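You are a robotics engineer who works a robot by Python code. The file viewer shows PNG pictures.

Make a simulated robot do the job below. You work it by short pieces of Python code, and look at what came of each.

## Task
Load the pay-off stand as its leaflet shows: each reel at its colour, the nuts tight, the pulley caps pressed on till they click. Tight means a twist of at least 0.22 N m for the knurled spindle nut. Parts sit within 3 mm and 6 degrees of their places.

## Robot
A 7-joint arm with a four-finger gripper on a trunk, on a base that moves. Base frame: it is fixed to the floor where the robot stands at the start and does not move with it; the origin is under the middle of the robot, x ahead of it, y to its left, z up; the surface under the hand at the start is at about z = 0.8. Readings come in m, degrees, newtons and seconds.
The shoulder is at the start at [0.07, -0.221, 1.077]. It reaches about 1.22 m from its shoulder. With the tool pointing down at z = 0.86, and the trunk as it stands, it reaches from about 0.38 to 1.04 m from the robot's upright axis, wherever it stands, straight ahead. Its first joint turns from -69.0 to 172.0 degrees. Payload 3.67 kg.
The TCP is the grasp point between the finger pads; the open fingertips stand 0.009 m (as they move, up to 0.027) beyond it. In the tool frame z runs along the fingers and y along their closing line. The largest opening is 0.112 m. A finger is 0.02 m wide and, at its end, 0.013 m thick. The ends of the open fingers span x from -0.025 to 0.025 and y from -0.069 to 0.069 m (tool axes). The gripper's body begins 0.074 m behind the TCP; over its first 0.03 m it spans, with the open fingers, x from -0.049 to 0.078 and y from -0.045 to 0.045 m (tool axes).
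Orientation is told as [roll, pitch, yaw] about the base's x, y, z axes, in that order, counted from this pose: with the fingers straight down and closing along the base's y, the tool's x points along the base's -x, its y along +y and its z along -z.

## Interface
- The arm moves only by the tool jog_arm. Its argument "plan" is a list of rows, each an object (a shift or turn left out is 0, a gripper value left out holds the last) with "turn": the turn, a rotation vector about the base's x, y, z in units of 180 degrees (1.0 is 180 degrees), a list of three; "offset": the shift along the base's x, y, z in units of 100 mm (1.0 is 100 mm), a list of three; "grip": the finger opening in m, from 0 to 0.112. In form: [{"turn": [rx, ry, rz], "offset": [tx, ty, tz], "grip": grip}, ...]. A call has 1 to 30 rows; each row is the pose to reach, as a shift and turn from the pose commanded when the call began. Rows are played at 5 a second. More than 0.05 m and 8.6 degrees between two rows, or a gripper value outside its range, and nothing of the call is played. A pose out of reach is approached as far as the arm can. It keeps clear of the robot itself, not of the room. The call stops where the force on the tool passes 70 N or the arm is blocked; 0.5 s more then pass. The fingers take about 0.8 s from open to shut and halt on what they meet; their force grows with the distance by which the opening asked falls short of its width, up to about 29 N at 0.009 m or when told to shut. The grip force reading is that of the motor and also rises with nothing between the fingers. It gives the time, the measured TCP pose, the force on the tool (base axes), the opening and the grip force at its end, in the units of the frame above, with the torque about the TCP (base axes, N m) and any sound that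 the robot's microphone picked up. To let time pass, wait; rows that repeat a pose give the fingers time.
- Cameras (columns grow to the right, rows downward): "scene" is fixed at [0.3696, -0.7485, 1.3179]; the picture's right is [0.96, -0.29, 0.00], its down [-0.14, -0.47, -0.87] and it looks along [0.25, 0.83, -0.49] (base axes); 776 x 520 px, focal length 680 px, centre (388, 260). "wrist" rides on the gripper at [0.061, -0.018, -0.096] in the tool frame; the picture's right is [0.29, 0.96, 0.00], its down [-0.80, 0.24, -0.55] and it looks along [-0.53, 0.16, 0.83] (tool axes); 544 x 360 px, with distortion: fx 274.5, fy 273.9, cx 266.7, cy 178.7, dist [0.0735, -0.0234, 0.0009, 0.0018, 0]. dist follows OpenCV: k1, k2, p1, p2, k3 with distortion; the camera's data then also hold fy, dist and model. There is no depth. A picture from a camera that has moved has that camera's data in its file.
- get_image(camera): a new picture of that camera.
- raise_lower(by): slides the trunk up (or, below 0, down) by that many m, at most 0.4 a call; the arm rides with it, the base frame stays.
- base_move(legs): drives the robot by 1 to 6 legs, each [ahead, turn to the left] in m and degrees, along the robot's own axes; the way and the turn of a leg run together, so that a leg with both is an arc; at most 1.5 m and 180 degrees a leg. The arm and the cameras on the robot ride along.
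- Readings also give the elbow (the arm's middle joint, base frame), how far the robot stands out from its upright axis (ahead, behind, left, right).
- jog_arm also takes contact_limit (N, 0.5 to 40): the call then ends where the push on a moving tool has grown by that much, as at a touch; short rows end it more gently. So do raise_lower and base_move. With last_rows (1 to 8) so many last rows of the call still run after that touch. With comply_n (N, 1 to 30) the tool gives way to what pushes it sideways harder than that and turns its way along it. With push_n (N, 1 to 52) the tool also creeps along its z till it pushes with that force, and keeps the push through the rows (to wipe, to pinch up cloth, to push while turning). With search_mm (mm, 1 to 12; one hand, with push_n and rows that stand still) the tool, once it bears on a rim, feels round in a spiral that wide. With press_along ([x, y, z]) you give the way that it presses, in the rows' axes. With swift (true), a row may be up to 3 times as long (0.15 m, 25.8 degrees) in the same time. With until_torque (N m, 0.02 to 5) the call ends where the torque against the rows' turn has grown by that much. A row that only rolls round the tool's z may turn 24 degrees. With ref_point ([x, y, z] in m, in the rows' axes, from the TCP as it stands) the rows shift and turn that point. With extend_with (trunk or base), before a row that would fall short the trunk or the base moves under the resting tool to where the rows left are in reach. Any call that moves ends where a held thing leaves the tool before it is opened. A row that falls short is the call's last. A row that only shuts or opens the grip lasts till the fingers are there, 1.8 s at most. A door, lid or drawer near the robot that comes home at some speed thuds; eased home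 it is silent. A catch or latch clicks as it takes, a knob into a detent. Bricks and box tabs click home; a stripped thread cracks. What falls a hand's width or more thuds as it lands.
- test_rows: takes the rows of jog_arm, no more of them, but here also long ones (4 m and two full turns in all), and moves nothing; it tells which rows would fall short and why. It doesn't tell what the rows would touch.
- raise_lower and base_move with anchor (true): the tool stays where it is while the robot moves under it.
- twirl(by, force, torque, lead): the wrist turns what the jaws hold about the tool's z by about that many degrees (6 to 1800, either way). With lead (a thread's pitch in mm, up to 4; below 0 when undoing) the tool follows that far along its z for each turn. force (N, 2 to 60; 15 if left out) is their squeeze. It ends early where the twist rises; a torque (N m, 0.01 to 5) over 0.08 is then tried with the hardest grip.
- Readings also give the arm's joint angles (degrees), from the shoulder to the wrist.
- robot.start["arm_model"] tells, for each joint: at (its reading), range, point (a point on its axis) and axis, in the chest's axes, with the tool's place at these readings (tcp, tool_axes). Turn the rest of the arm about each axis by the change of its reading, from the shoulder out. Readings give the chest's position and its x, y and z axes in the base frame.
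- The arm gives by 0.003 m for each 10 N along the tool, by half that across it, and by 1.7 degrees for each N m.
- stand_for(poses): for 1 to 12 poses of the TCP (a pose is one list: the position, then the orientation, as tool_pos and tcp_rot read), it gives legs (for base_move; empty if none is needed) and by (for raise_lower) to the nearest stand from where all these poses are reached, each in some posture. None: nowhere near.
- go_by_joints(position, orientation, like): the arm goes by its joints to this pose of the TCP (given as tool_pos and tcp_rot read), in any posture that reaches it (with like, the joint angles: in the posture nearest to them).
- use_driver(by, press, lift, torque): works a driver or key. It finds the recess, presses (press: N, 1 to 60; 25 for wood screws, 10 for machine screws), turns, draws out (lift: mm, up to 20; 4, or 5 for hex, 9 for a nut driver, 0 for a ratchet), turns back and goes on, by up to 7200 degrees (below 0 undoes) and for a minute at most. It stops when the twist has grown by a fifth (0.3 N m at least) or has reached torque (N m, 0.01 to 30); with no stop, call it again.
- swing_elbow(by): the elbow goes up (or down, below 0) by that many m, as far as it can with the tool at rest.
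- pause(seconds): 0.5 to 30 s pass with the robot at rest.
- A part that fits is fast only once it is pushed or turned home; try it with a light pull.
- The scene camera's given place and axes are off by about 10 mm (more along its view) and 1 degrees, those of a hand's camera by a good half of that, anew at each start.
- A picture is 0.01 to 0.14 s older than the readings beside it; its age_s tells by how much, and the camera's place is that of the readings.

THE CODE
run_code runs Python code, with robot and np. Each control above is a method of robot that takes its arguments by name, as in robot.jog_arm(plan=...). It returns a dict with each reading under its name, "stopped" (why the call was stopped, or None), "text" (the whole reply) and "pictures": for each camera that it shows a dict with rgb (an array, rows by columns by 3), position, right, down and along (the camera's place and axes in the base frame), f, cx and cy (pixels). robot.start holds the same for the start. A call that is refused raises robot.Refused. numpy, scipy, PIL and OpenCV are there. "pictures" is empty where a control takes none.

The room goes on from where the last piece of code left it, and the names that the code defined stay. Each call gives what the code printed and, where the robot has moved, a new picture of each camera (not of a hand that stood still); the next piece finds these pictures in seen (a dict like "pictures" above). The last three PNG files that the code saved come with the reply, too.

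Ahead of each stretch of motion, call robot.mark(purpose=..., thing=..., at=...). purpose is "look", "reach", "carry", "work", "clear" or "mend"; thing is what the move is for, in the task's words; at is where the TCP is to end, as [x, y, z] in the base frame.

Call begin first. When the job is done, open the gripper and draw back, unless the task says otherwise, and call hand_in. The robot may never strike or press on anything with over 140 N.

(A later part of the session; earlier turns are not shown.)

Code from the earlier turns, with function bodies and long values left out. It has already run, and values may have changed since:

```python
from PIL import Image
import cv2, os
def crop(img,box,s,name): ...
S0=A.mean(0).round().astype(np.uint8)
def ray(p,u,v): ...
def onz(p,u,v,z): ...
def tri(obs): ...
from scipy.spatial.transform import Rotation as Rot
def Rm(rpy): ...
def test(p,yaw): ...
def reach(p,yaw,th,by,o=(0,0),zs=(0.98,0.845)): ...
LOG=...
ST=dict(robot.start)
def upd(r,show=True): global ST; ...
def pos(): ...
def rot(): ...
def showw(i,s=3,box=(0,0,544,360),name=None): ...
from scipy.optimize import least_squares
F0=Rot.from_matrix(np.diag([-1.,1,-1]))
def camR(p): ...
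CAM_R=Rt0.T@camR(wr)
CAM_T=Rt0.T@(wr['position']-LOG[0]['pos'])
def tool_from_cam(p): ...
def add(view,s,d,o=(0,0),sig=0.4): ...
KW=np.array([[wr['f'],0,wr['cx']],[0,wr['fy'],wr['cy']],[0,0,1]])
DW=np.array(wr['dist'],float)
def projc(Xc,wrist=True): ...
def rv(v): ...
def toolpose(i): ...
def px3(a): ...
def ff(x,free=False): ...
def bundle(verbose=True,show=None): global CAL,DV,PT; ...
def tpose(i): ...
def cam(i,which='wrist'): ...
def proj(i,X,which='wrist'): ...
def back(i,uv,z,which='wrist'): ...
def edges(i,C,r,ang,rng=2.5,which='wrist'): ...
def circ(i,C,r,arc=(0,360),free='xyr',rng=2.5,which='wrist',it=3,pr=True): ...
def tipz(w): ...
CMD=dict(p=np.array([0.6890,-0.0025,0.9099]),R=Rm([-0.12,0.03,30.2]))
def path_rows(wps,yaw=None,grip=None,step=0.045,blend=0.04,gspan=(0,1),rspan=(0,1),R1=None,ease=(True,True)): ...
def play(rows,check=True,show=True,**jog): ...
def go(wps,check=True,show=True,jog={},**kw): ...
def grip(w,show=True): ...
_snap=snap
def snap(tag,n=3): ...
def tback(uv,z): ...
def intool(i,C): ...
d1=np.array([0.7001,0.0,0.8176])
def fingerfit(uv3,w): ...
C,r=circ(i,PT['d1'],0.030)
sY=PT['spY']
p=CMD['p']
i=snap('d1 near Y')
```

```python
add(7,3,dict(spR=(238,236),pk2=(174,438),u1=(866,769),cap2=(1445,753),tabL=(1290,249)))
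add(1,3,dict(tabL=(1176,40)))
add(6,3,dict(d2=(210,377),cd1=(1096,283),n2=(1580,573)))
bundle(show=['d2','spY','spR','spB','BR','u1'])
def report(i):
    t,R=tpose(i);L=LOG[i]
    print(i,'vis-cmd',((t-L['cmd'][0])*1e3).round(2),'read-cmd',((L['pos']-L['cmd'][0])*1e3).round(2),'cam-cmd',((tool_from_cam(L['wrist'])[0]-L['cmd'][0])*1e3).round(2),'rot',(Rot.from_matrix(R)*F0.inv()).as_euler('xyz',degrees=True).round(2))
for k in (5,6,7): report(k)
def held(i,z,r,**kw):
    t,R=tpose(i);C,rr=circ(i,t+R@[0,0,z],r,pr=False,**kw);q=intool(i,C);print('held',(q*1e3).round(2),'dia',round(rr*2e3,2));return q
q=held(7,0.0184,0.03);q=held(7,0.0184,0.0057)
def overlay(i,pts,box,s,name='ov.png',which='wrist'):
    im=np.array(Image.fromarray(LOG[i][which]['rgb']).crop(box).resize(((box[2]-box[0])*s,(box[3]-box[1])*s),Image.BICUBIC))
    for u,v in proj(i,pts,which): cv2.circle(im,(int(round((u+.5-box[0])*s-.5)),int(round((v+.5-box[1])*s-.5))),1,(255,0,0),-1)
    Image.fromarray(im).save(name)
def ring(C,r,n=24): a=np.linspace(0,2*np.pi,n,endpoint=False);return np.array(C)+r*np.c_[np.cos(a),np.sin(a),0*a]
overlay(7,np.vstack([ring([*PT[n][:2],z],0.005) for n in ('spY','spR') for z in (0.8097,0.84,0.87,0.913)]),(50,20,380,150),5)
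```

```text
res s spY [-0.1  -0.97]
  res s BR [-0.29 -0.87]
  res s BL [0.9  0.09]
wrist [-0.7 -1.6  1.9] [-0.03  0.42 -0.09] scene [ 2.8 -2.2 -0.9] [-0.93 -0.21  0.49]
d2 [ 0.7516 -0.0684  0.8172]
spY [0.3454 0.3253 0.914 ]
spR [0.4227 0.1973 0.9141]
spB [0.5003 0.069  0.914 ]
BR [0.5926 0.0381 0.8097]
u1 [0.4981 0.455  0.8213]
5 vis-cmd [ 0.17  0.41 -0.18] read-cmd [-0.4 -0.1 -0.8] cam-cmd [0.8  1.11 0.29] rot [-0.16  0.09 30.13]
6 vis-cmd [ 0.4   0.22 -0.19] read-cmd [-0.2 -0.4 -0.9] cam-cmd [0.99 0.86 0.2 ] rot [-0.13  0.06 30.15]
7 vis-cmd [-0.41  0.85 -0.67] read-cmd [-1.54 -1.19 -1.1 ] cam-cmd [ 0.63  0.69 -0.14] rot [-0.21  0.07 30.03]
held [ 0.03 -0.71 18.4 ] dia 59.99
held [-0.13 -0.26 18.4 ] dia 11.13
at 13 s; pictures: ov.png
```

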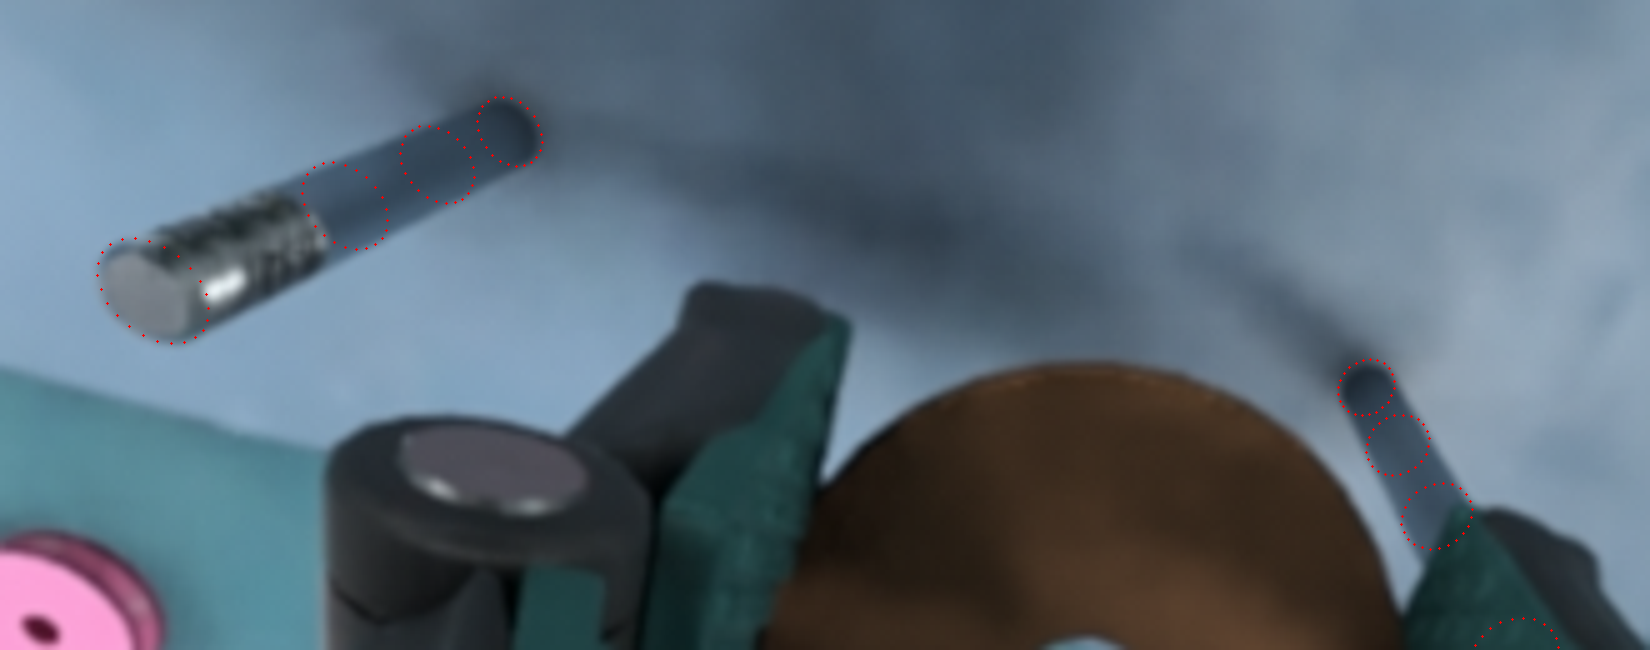

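```python
def aim(i,target,q):
    # commanded xy that puts the tool-frame point q over target, from the pose seen in view i
    t,R=tpose(i);return np.array(target[:2])-(R@q)[:2]-(t-LOG[i]['cmd'][0])[:2]
def down(z,lim=4,step=0.01,**kw):
    p=CMD['p'];return go([[p[0],p[1],z]],step=step,ease=(False,False),jog=dict(contact_limit=lim,**kw))
xy=aim(7,PT['spY'],np.array([-0.0001,-0.0004,0.021]));print(xy)
go([[xy[0],xy[1],0.958],[xy[0],xy[1],0.941]],blend=0.015,step=0.03)
r=down(0.924)
i=snap('d1 on Y');showw(i)
```

```text
[0.34550457 0.32483456]
t 14.7 pos [0.3465, 0.3242, 0.9407] rot [-0.1, -0.1, 30.1] F [0.0, 0.0, 0.1] T [-0.02, -0.02, 0.0] w 0.0568 ff 27.6  
   > joints allow a turn about the tool's z of: [250.0, -80.0]
   read-cmd mm [ 1.  -0.6 -0.3]
t 15.7 pos [0.3445, 0.3239, 0.9239] rot [-0.1, 0.0, 30.1] F [-0.4, -0.5, -0.4] T [0.02, 0.0, -0.01] w 0.0568 ff 27.4  
   > joints allow a turn about the tool's z of: [260.0, -80.0]
   read-cmd mm [-1.  -0.9 -0.1]
at 16 s; pictures: scene, wrist, w8.png
```

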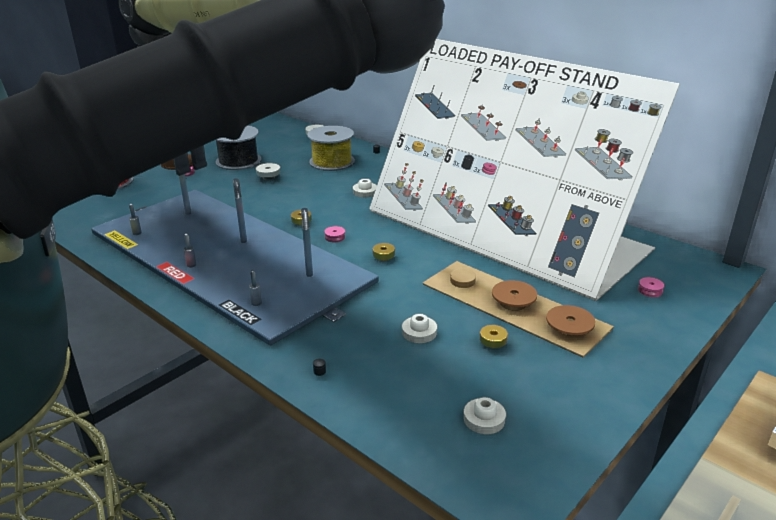

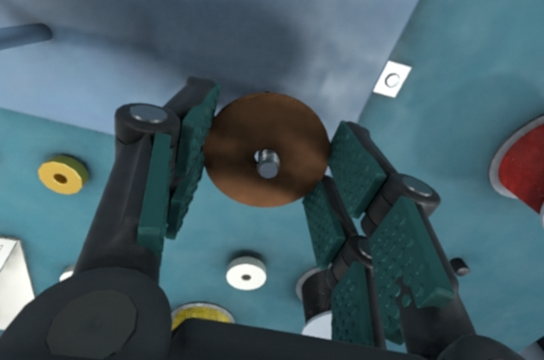

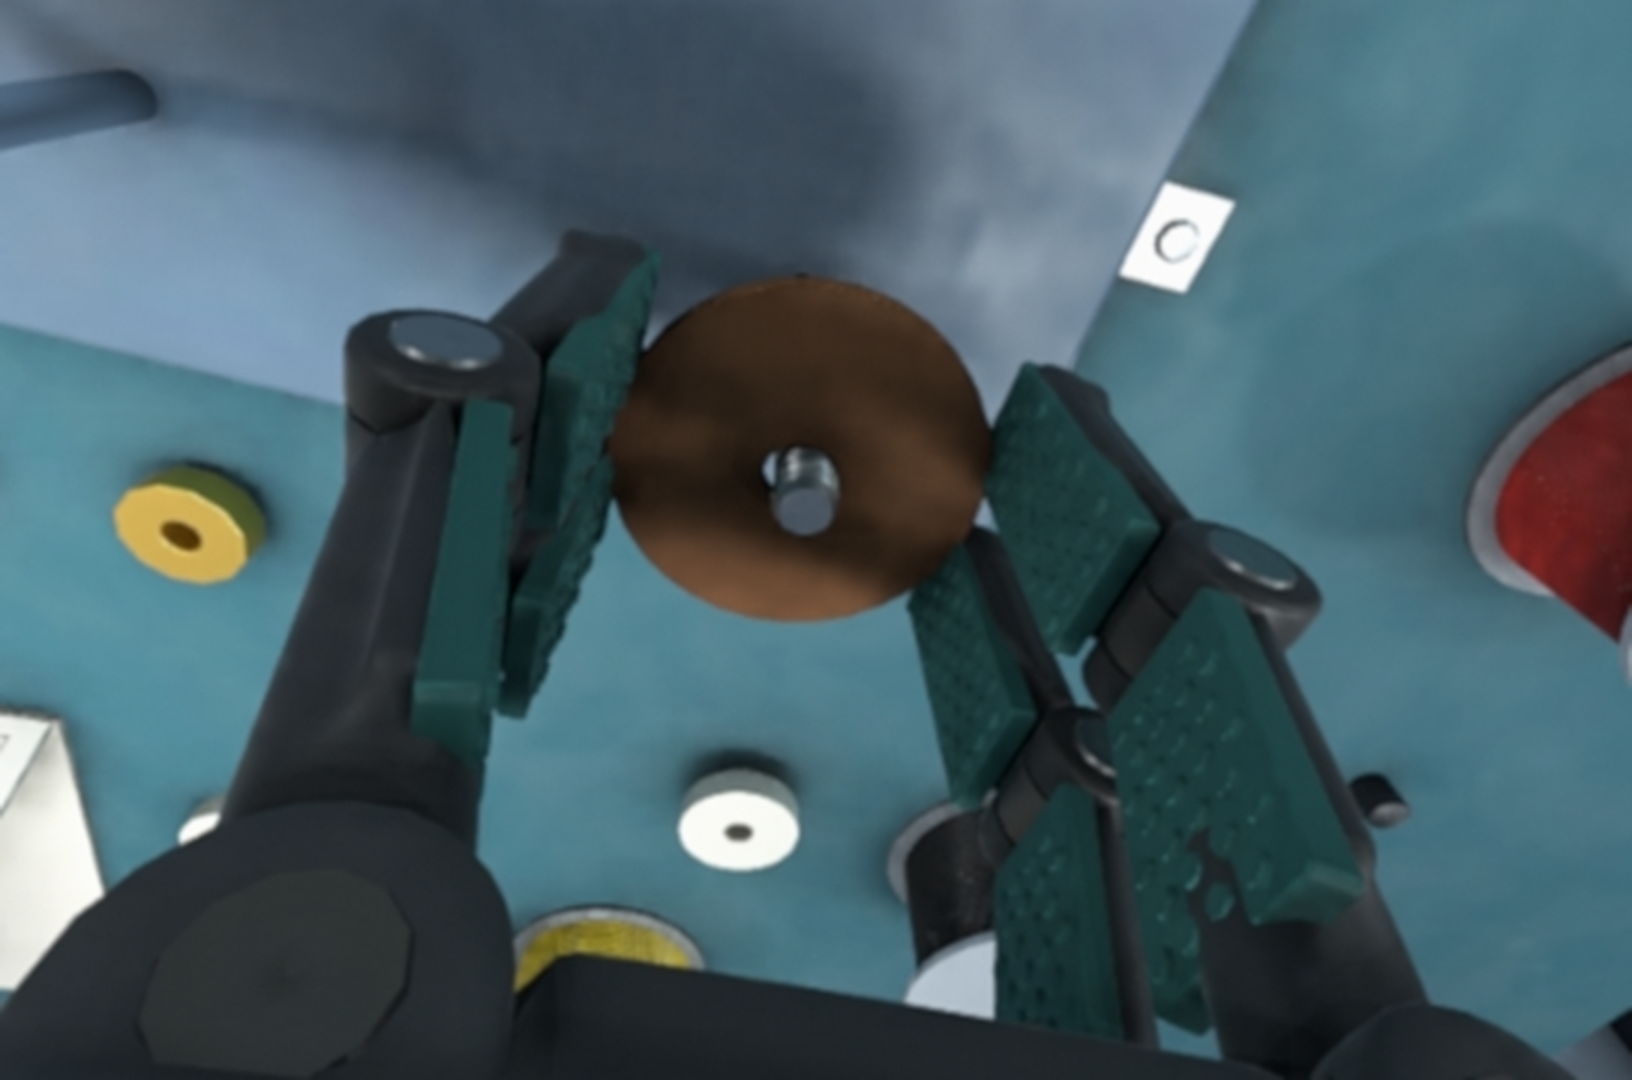

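```python
add(8,3,dict(spY=(804,510),n3=(181,536),u1=(738,831),cap2=(1391,813),tabL=(1177,241),lf1=(59,718)))
bundle(show=['spY']);report(8)
e=intool(8,PT['spY']);print(e*1e3)
C,_=circ(8,PT['spY'],0.0041,arc=(-60,150));print(intool(8,C)*1e3)
xy=aim(8,PT['spY'],np.array([-0.0001,-0.0004,0.01]));print(xy)
go([[xy[0],xy[1],0.91],[xy[0],xy[1],0.852]],step=0.022,ease=(True,False))
r=down(0.843)
i=snap('d1 low');showw(i)
```

```text
res s spY [-0.13 -0.98]
  res s BR [-0.29 -0.9 ]
  res s BL [0.96 0.1 ]
wrist [-0.7 -1.7  1.9] [-0.01  0.41 -0.13] scene [ 3.3 -2.8 -0.1] [-0.97 -0.24  0.5 ]
spY [0.3452 0.3252 0.914 ]
8 vis-cmd [-0.91 -0.54 -0.42] read-cmd [-1.   -0.93 -0.1 ] cam-cmd [-1.32 -0.28 -0.8 ] rot [-0.21 -0.05 30.08]
[-0.96026969  0.54179975  9.59996421]
  view 8 C [0.3452 0.3254 0.914 ] dia 8.44 inl 61 med 0.12
[-1.08036483  0.64293776  9.59969383]
[0.34577583 0.32608182]
t 17.0 pos [0.3442, 0.3257, 0.8509] rot [0.0, -0.1, 30.1] F [0.0, -0.2, -0.2] T [0.02, 0.01, -0.03] w 0.0568 ff 27.0  
   > joints allow a turn about the tool's z of: [270.0, -80.0]
   read-cmd mm [-1.6 -0.4 -1.1]
t 17.7 pos [0.3453, 0.3251, 0.8421] rot [-0.1, -0.1, 30.1] F [-0.1, -0.1, 0.1] T [0.01, 0.0, -0.03] w 0.0568 ff 27.4  
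   > joints allow a turn about the tool's z of: [260.0, -80.0]
   read-cmd mm [-0.5 -1.  -0.9]
at 18 s; pictures: scene, wrist, w9.png
```

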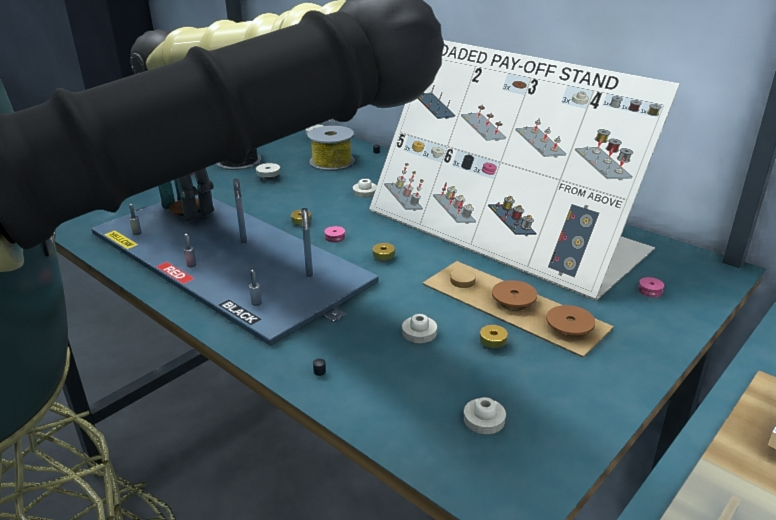

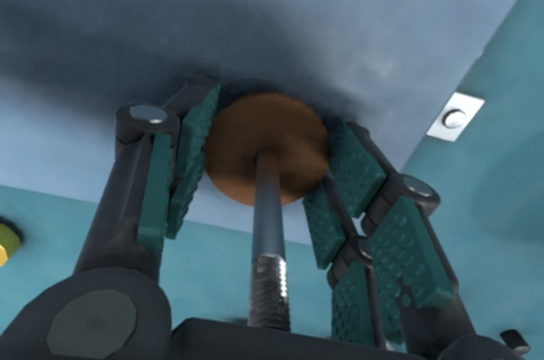

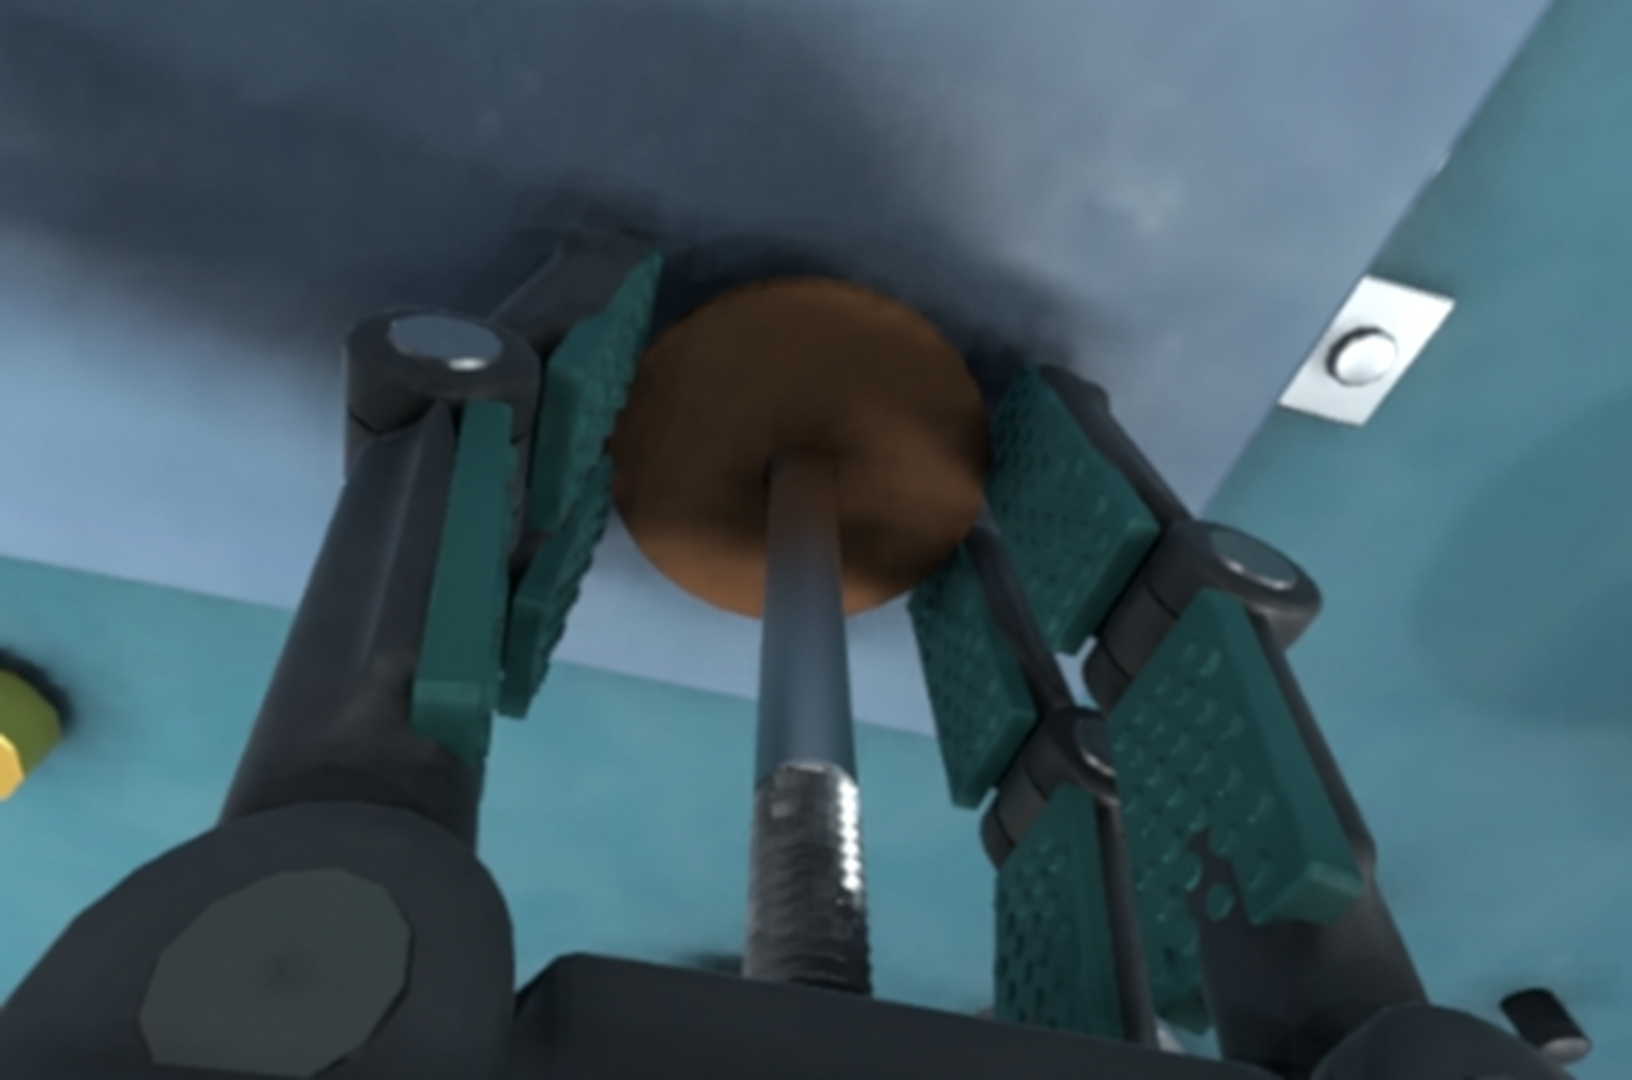

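```python
r=down(0.8365,lim=2.5,step=0.0025)
i=snap('d1 low2')
```

```text
t 18.7 pos [0.346, 0.325, 0.842] rot [-0.1, -0.1, 30.1] F [-1.3, 0.4, 1.3] T [-0.03, 0.0, -0.02] w 0.0568 ff 28.0 STOP stopped in row 2: the force on the tool changed by as much as was asked; the commanded pose now lies on the row's line, as far along as the tool got
   > joints allow a turn about the tool's z of: [260.0, -80.0]
   > stopped in row 2: the force on the tool changed by as much as was asked; the commanded pose now lies on the row's line, as far along as the tool got
   read-cmd mm [ 0.2 -1.1  0.4]
at 19 s; pictures: scene, wrist
```

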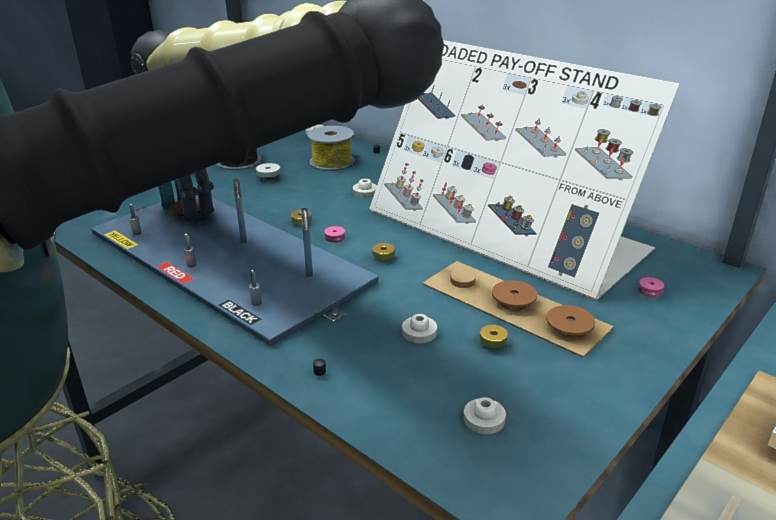

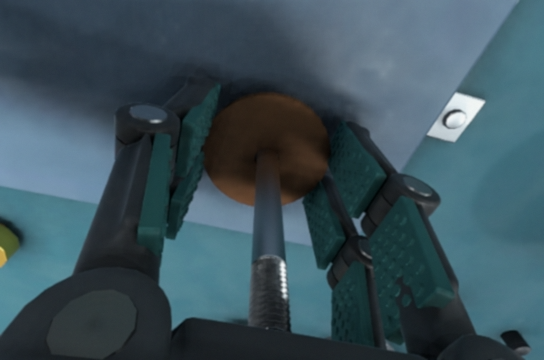

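```python
robot.mark(purpose='clear',thing='brown disc',at=[*map(float,CMD['p'][:2]),0.96])
grip(0.072)
i=snap('d1 rel');C,r=circ(i,[*PT['spY'][:2],0.8127],0.03,free='xyz',rng=4);showw(i)
d2=PT['d2'];p=CMD['p']
robot.mark(purpose='reach',thing='brown disc',at=[d2[0],d2[1],0.8362])
go([[p[0],p[1],0.985],[0.60,0.10,0.975],[d2[0],d2[1],0.90],[d2[0],d2[1],0.868]],blend=0.035)
i=snap('d2 above');showw(i)
C,r=circ(i,d2,0.0056);C2,r=circ(i,d2,0.03);report(i)
```

```text
t 19.3 pos [0.3461, 0.3249, 0.842] rot [-0.1, -0.1, 30.1] F [0.5, -0.5, 0.2] T [0.03, -0.04, -0.01] w 0.0723 ff 0.1  
   > mean force: [-0.69, 0.27, 0.58]
   > joints allow a turn about the tool's z of: [260.0, -80.0]
   read-cmd mm [ 0.3 -1.2  0.4]
  view 11 C [0.3459 0.3249 0.8144] dia 60.0 inl 59 med 0.17
t 23.5 pos [0.7526, -0.0696, 0.8673] rot [0.0, 0.0, 30.1] F [0.3, 0.5, 0.2] T [-0.01, -0.03, 0.0] w 0.0723 ff 0.1  
   > joints allow a turn about the tool's z of: [320.0, -20.0]
   read-cmd mm [ 0.8 -1.1 -0.7]
  view 12 C [ 0.7525 -0.0689  0.817 ] dia 11.02 inl 53 med 0.2
  view 12 C [ 0.7523 -0.069   0.817 ] dia 59.66 inl 62 med 0.15
12 vis-cmd [ 1.49 -0.73  0.5 ] read-cmd [ 0.79 -1.1  -0.7 ] cam-cmd [ 2.19 -0.35  1.71] rot [-0.06  0.07 30.15]
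at 23 s; pictures: scene, wrist, w11.png, w12.png
```

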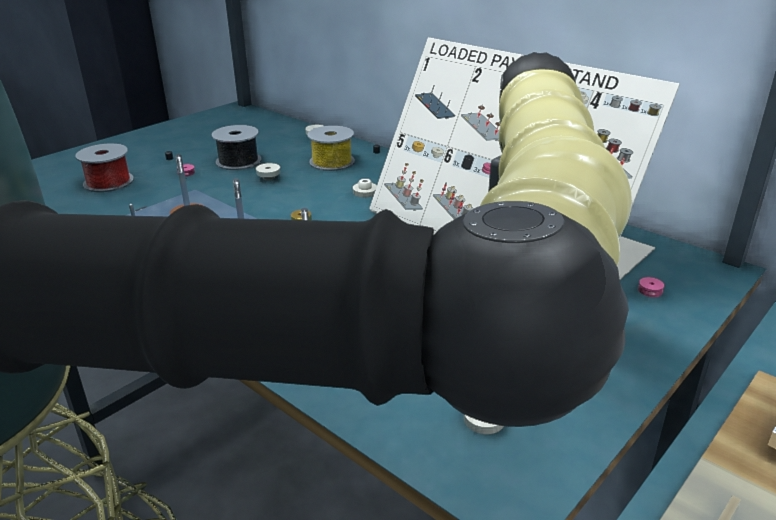

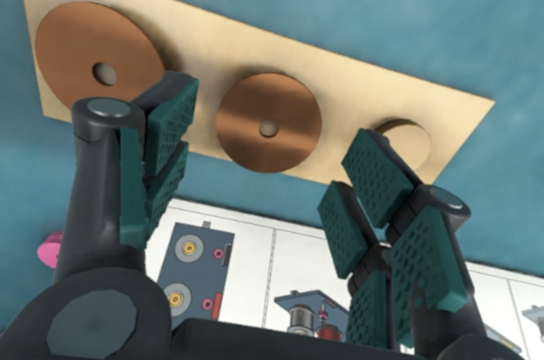

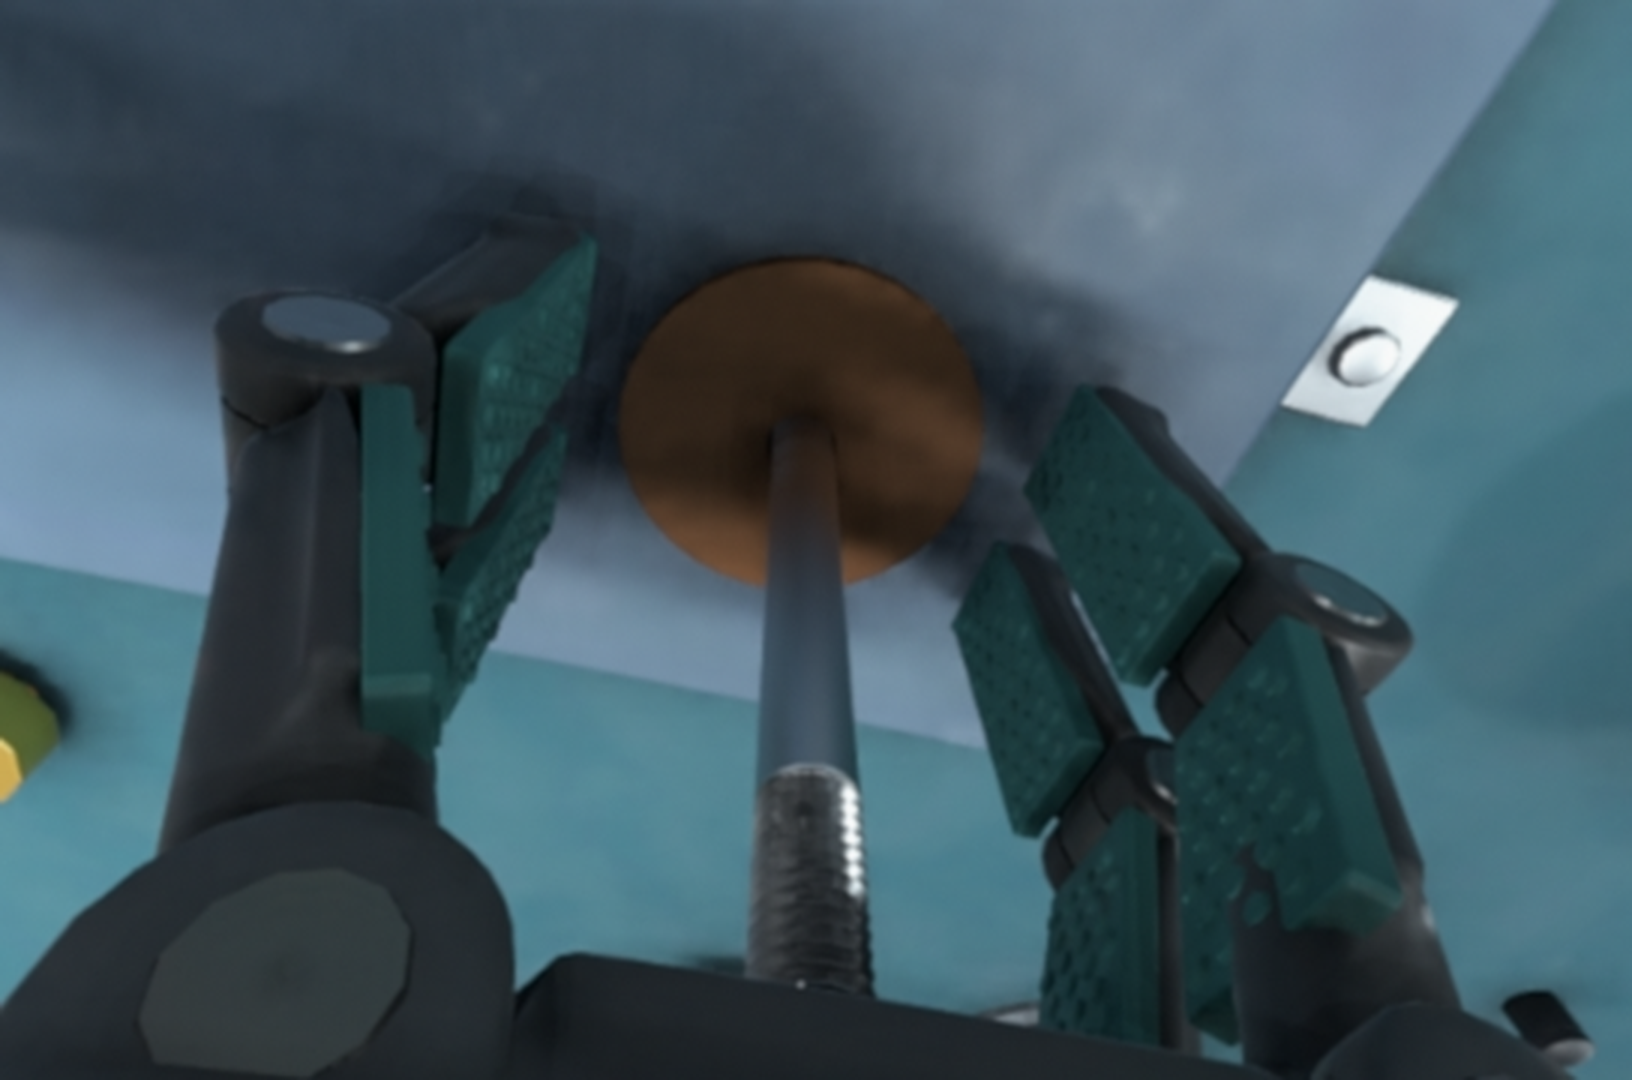

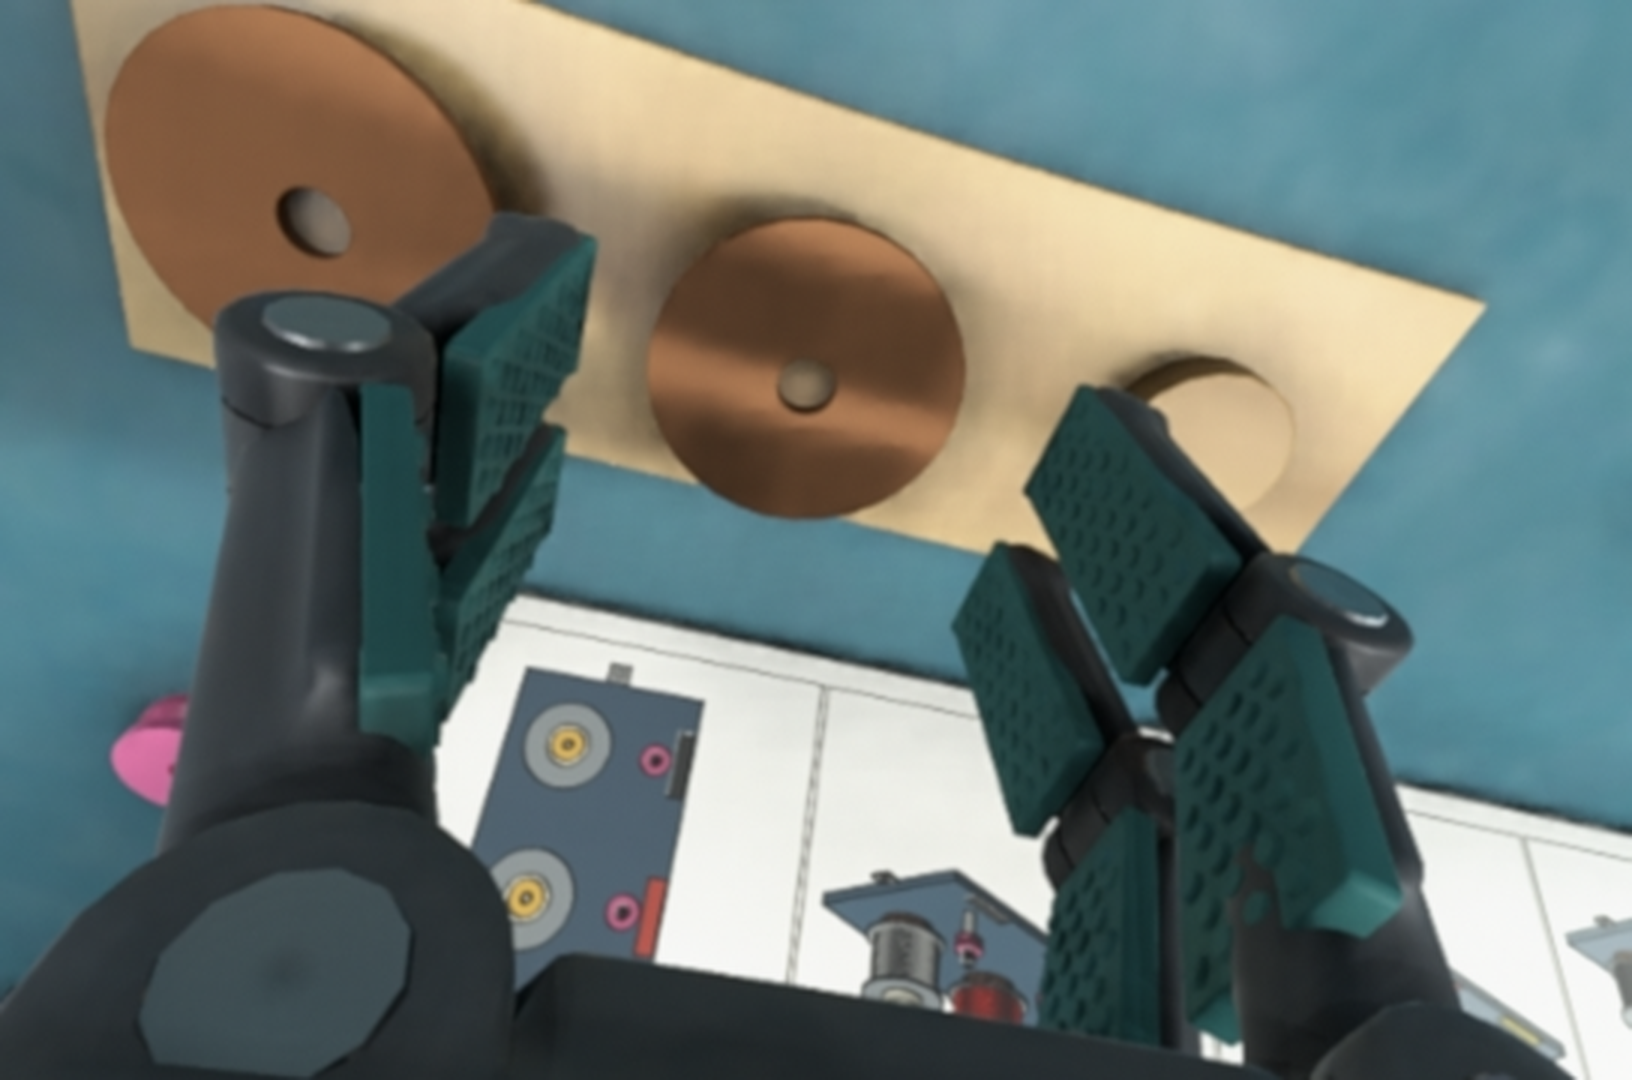

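```python
add(12,3,dict(d2=(806,385),d3=(314,221),cd1=(1487,305)))
xy=aim(12,(C+C2)/2,np.array([0,0,0.018]));print(xy)
go([[xy[0],xy[1],0.855],[xy[0],xy[1],0.836]],step=0.02)
grip(0.046)
i=snap('d2 held');q=held(i,0.0184,0.0056);held(i,0.0184,0.03)
assert 0.054<ST['gripper_width']<0.062
def short(target,dx=0.035,dy=0.012,yaw=None):
    R=(CMD['R'] if yaw is None else Rm([0,0,yaw]))*F0
    return np.array(target[:2])-R.apply([dx,dy,0])[:2]
s=PT['spR'];p=CMD['p'];a=short(s)
robot.mark(purpose='carry',thing='brown disc',at=[s[0],s[1],0.8435])
go([[p[0],p[1],0.90],[0.62,0.08,0.97],[a[0],a[1],0.958]],blend=0.06)
i=snap('d2 near R');showw(i)
C,r=circ(i,s,0.0041,rng=4);q=held(i,0.0184,0.0056);report(i)
```

```text
[ 0.75093352 -0.06819258]
t 24.5 pos [0.7493, -0.0688, 0.8367] rot [0.0, 0.0, 30.1] F [0.0, 0.2, -0.3] T [0.02, -0.01, 0.06] w 0.0723 ff 0.1  
   > joints allow a turn about the tool's z of: [320.0, -20.0]
   read-cmd mm [-1.6 -0.6  0.7]
t 25.1 pos [0.7511, -0.0688, 0.8378] rot [0.0, 0.0, 30.1] F [-0.3, -0.1, 0.4] T [-0.03, -0.03, 0.0] w 0.0568 ff 26.2  
   > mean force: [0.25, 0.09, 0.33]
   > joints allow a turn about the tool's z of: [310.0, -20.0]
   read-cmd mm [ 0.2 -0.6  1.8]
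held [ 0.51 -0.53 18.4 ] dia 11.11
held [ 0.57 -0.29 18.4 ] dia 58.78
t 28.2 pos [0.4579, 0.2034, 0.9583] rot [0.0, 0.0, 30.1] F [-0.1, -0.8, -0.3] T [-0.01, -0.02, 0.01] w 0.0568 ff 26.3  
   > joints allow a turn about the tool's z of: [320.0, -70.0]
   read-cmd mm [-1.1 -0.8  0.3]
  view 14 C [0.4225 0.1971 0.9141] dia 8.04 inl 66 med 0.09
held [ 1.09 -0.78 18.4 ] dia 10.12
14 vis-cmd [-0.2   0.11  1.19] read-cmd [-1.08 -0.77  0.3 ] cam-cmd [0.68 1.   2.09] rot [-1.000e-02  5.000e-02  3.016e+01]
at 28 s; pictures: scene, wrist, w14.png
```

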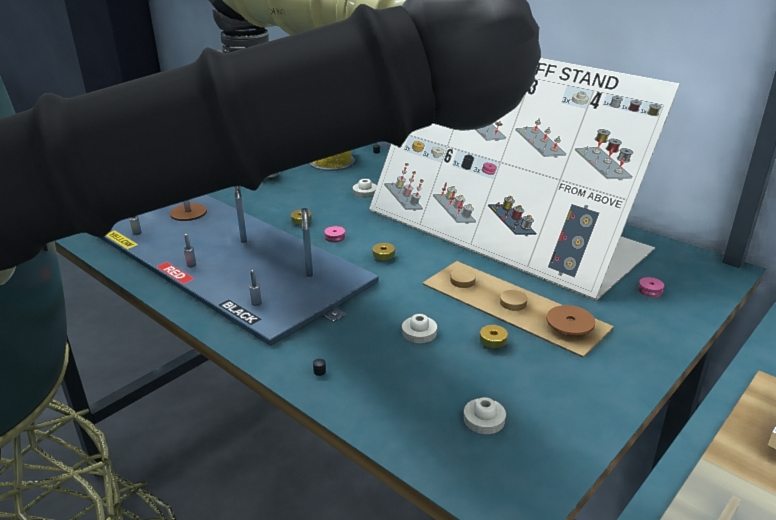

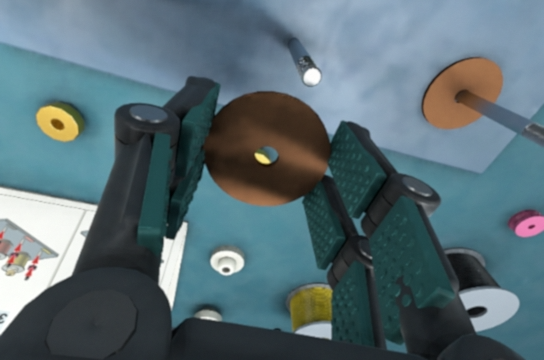

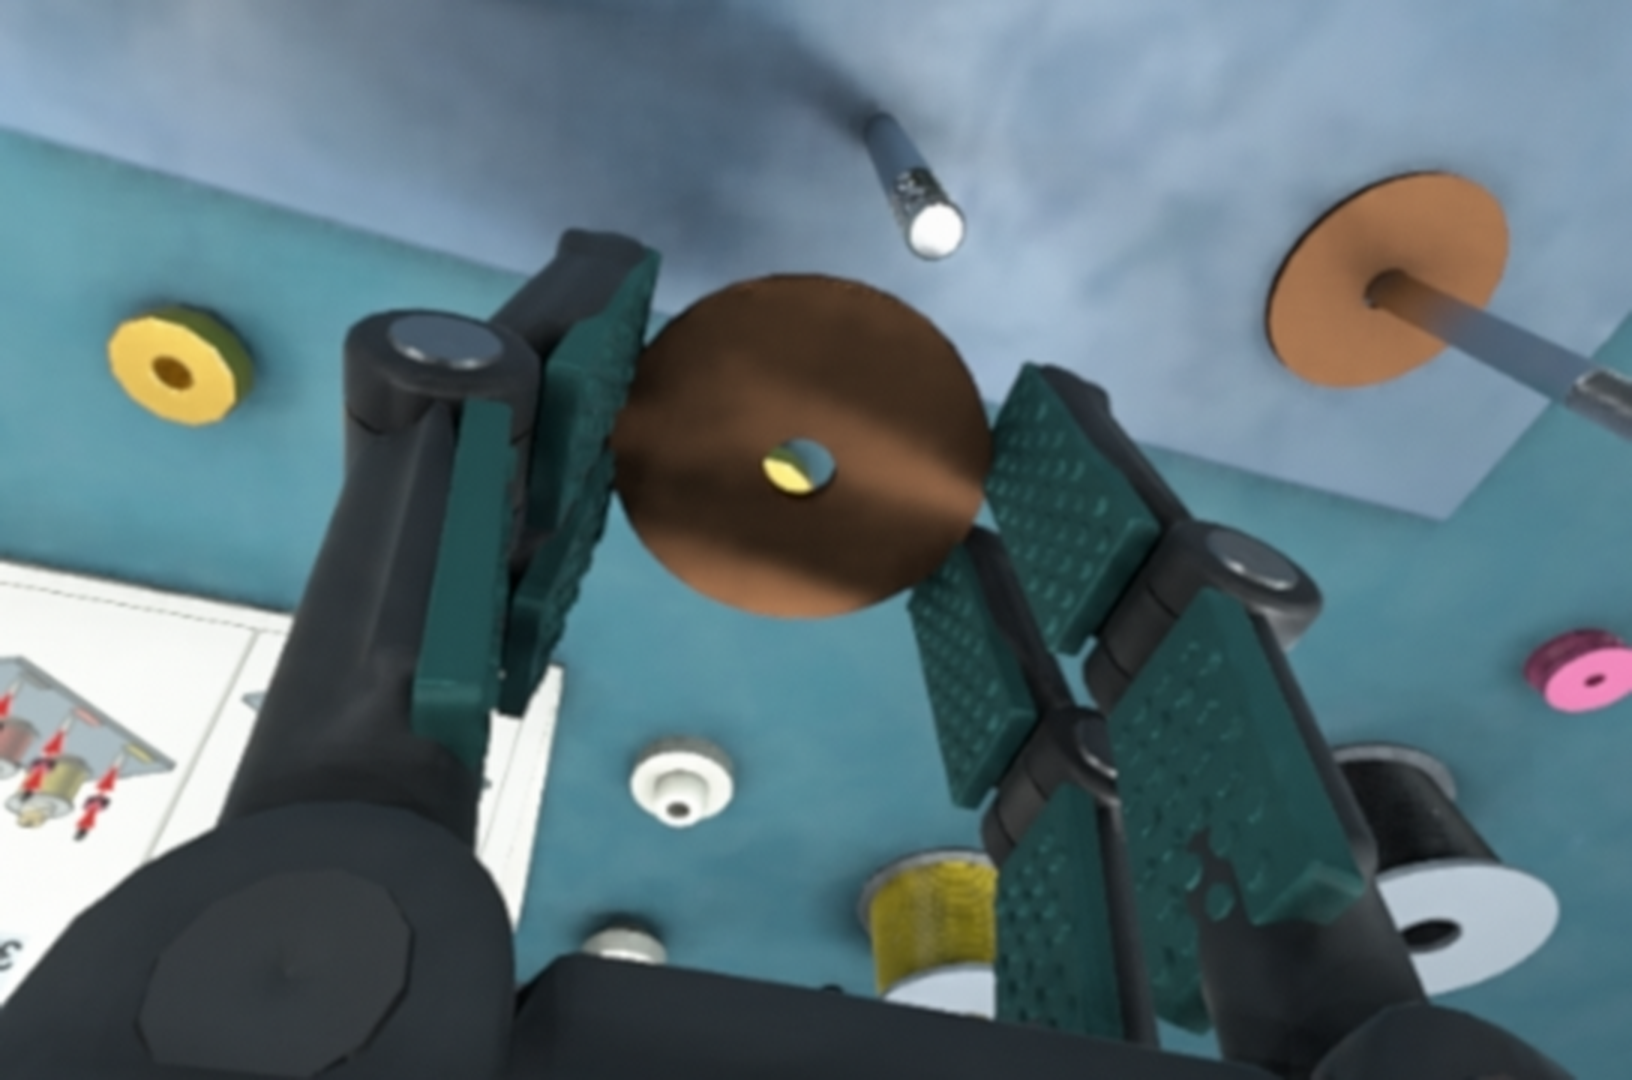

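```python
add(14,3,dict(spR=(936,230),n2=(173,372),c3=(678,809),pk3=(1595,680),rb=(1433,935),BL=(1445,521)))
xy=aim(14,C,np.array([0,-0.0003,0.021]));print(xy)
CMD['p'][2]+=0.0012
def thread(xy,zh,zg,zend,lim=4,zvia=None):
    go([[xy[0],xy[1],CMD['p'][2] if zvia is None else zvia],[xy[0],xy[1],zh]],blend=0.015,step=0.03)
    r=down(zg,lim)
    if r['stopped'] or np.linalg.norm(r['force'])>4: raise RuntimeError('met something')
    if zend is not None: go([[xy[0],xy[1],zend]],step=0.025)
thread(xy,0.942,0.926,0.8445)
i=snap('d2 low');showw(i)
if np.linalg.norm(ST['force'])<5:
    robot.mark(purpose='clear',thing='brown disc',at=[*map(float,CMD['p'][:2]),0.96])
    grip(0.072)
    i=snap('d2 rel');C,r=circ(i,[*PT['spR'][:2],0.8137],0.03,free='xyz',rng=4)
    d3=PT['d3'];p=CMD['p']
    robot.mark(purpose='reach',thing='brown disc',at=[d3[0],d3[1],0.8362])
    go([[p[0],p[1],0.985],[0.64,0.0,0.97],[d3[0],d3[1],0.90],[d3[0],d3[1],0.868]],blend=0.035)
    i=snap('d3 above');showw(i)
    C,r=circ(i,d3,0.0056,rng=4);C2,r=circ(i,d3,0.03,rng=4);report(i)
```

```text
[0.42253802 0.19728316]
t 29.3 pos [0.4217, 0.1963, 0.9424] rot [0.0, -0.1, 30.1] F [-0.1, 0.3, 0.0] T [-0.02, -0.01, -0.01] w 0.0568 ff 26.1  
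   > joints allow a turn about the tool's z of: [310.0, -70.0]
   read-cmd mm [-0.8 -1.   0.4]
t 30.3 pos [0.4227, 0.1957, 0.926] rot [0.0, 0.0, 30.1] F [0.0, 0.0, 0.9] T [0.05, -0.02, -0.01] w 0.0568 ff 26.1  
   > joints allow a turn about the tool's z of: [310.0, -70.0]
   read-cmd mm [ 0.2 -1.6  0. ]
t 31.9 pos [0.4228, 0.1973, 0.8429] rot [0.0, 0.0, 30.1] F [0.3, -0.3, -0.3] T [0.0, -0.03, -0.01] w 0.0568 ff 26.1  
   > joints allow a turn about the tool's z of: [270.0, -70.0]
   read-cmd mm [ 0.3  0.  -1.6]
t 32.4 pos [0.423, 0.1972, 0.8428] rot [0.0, -0.1, 30.1] F [0.4, 0.2, -0.8] T [0.0, -0.05, 0.02] w 0.0717 ff 0.0  
   > mean force: [0.02, 0.31, -0.36]
   > joints allow a turn about the tool's z of: [270.0, -70.0]
   read-cmd mm [ 0.5 -0.1 -1.7]
  view 16 C [0.4237 0.1969 0.8136] dia 60.0 inl 58 med 0.19
t 36.2 pos [0.7915, -0.1467, 0.8664] rot [0.0, 0.0, 30.1] F [0.6, -0.5, 0.4] T [0.0, 0.03, -0.03] w 0.0717 ff 0.0  
   > joints allow a turn about the tool's z of: [320.0, -10.0]
   read-cmd mm [-1.  -1.8 -1.6]
  view 17 C [ 0.7923 -0.1461  0.817 ] dia 11.26 inl 66 med 0.1
  view 17 C [ 0.7922 -0.146   0.817 ] dia 59.46 inl 56 med 0.16
17 vis-cmd [-0.61 -1.59 -0.84] read-cmd [-0.97 -1.82 -1.6 ] cam-cmd [-0.25 -1.36 -0.08] rot [-1.000e-02  1.300e-01  3.012e+01]
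at 36 s; pictures: scene, wrist, w15.png, w17.png
```

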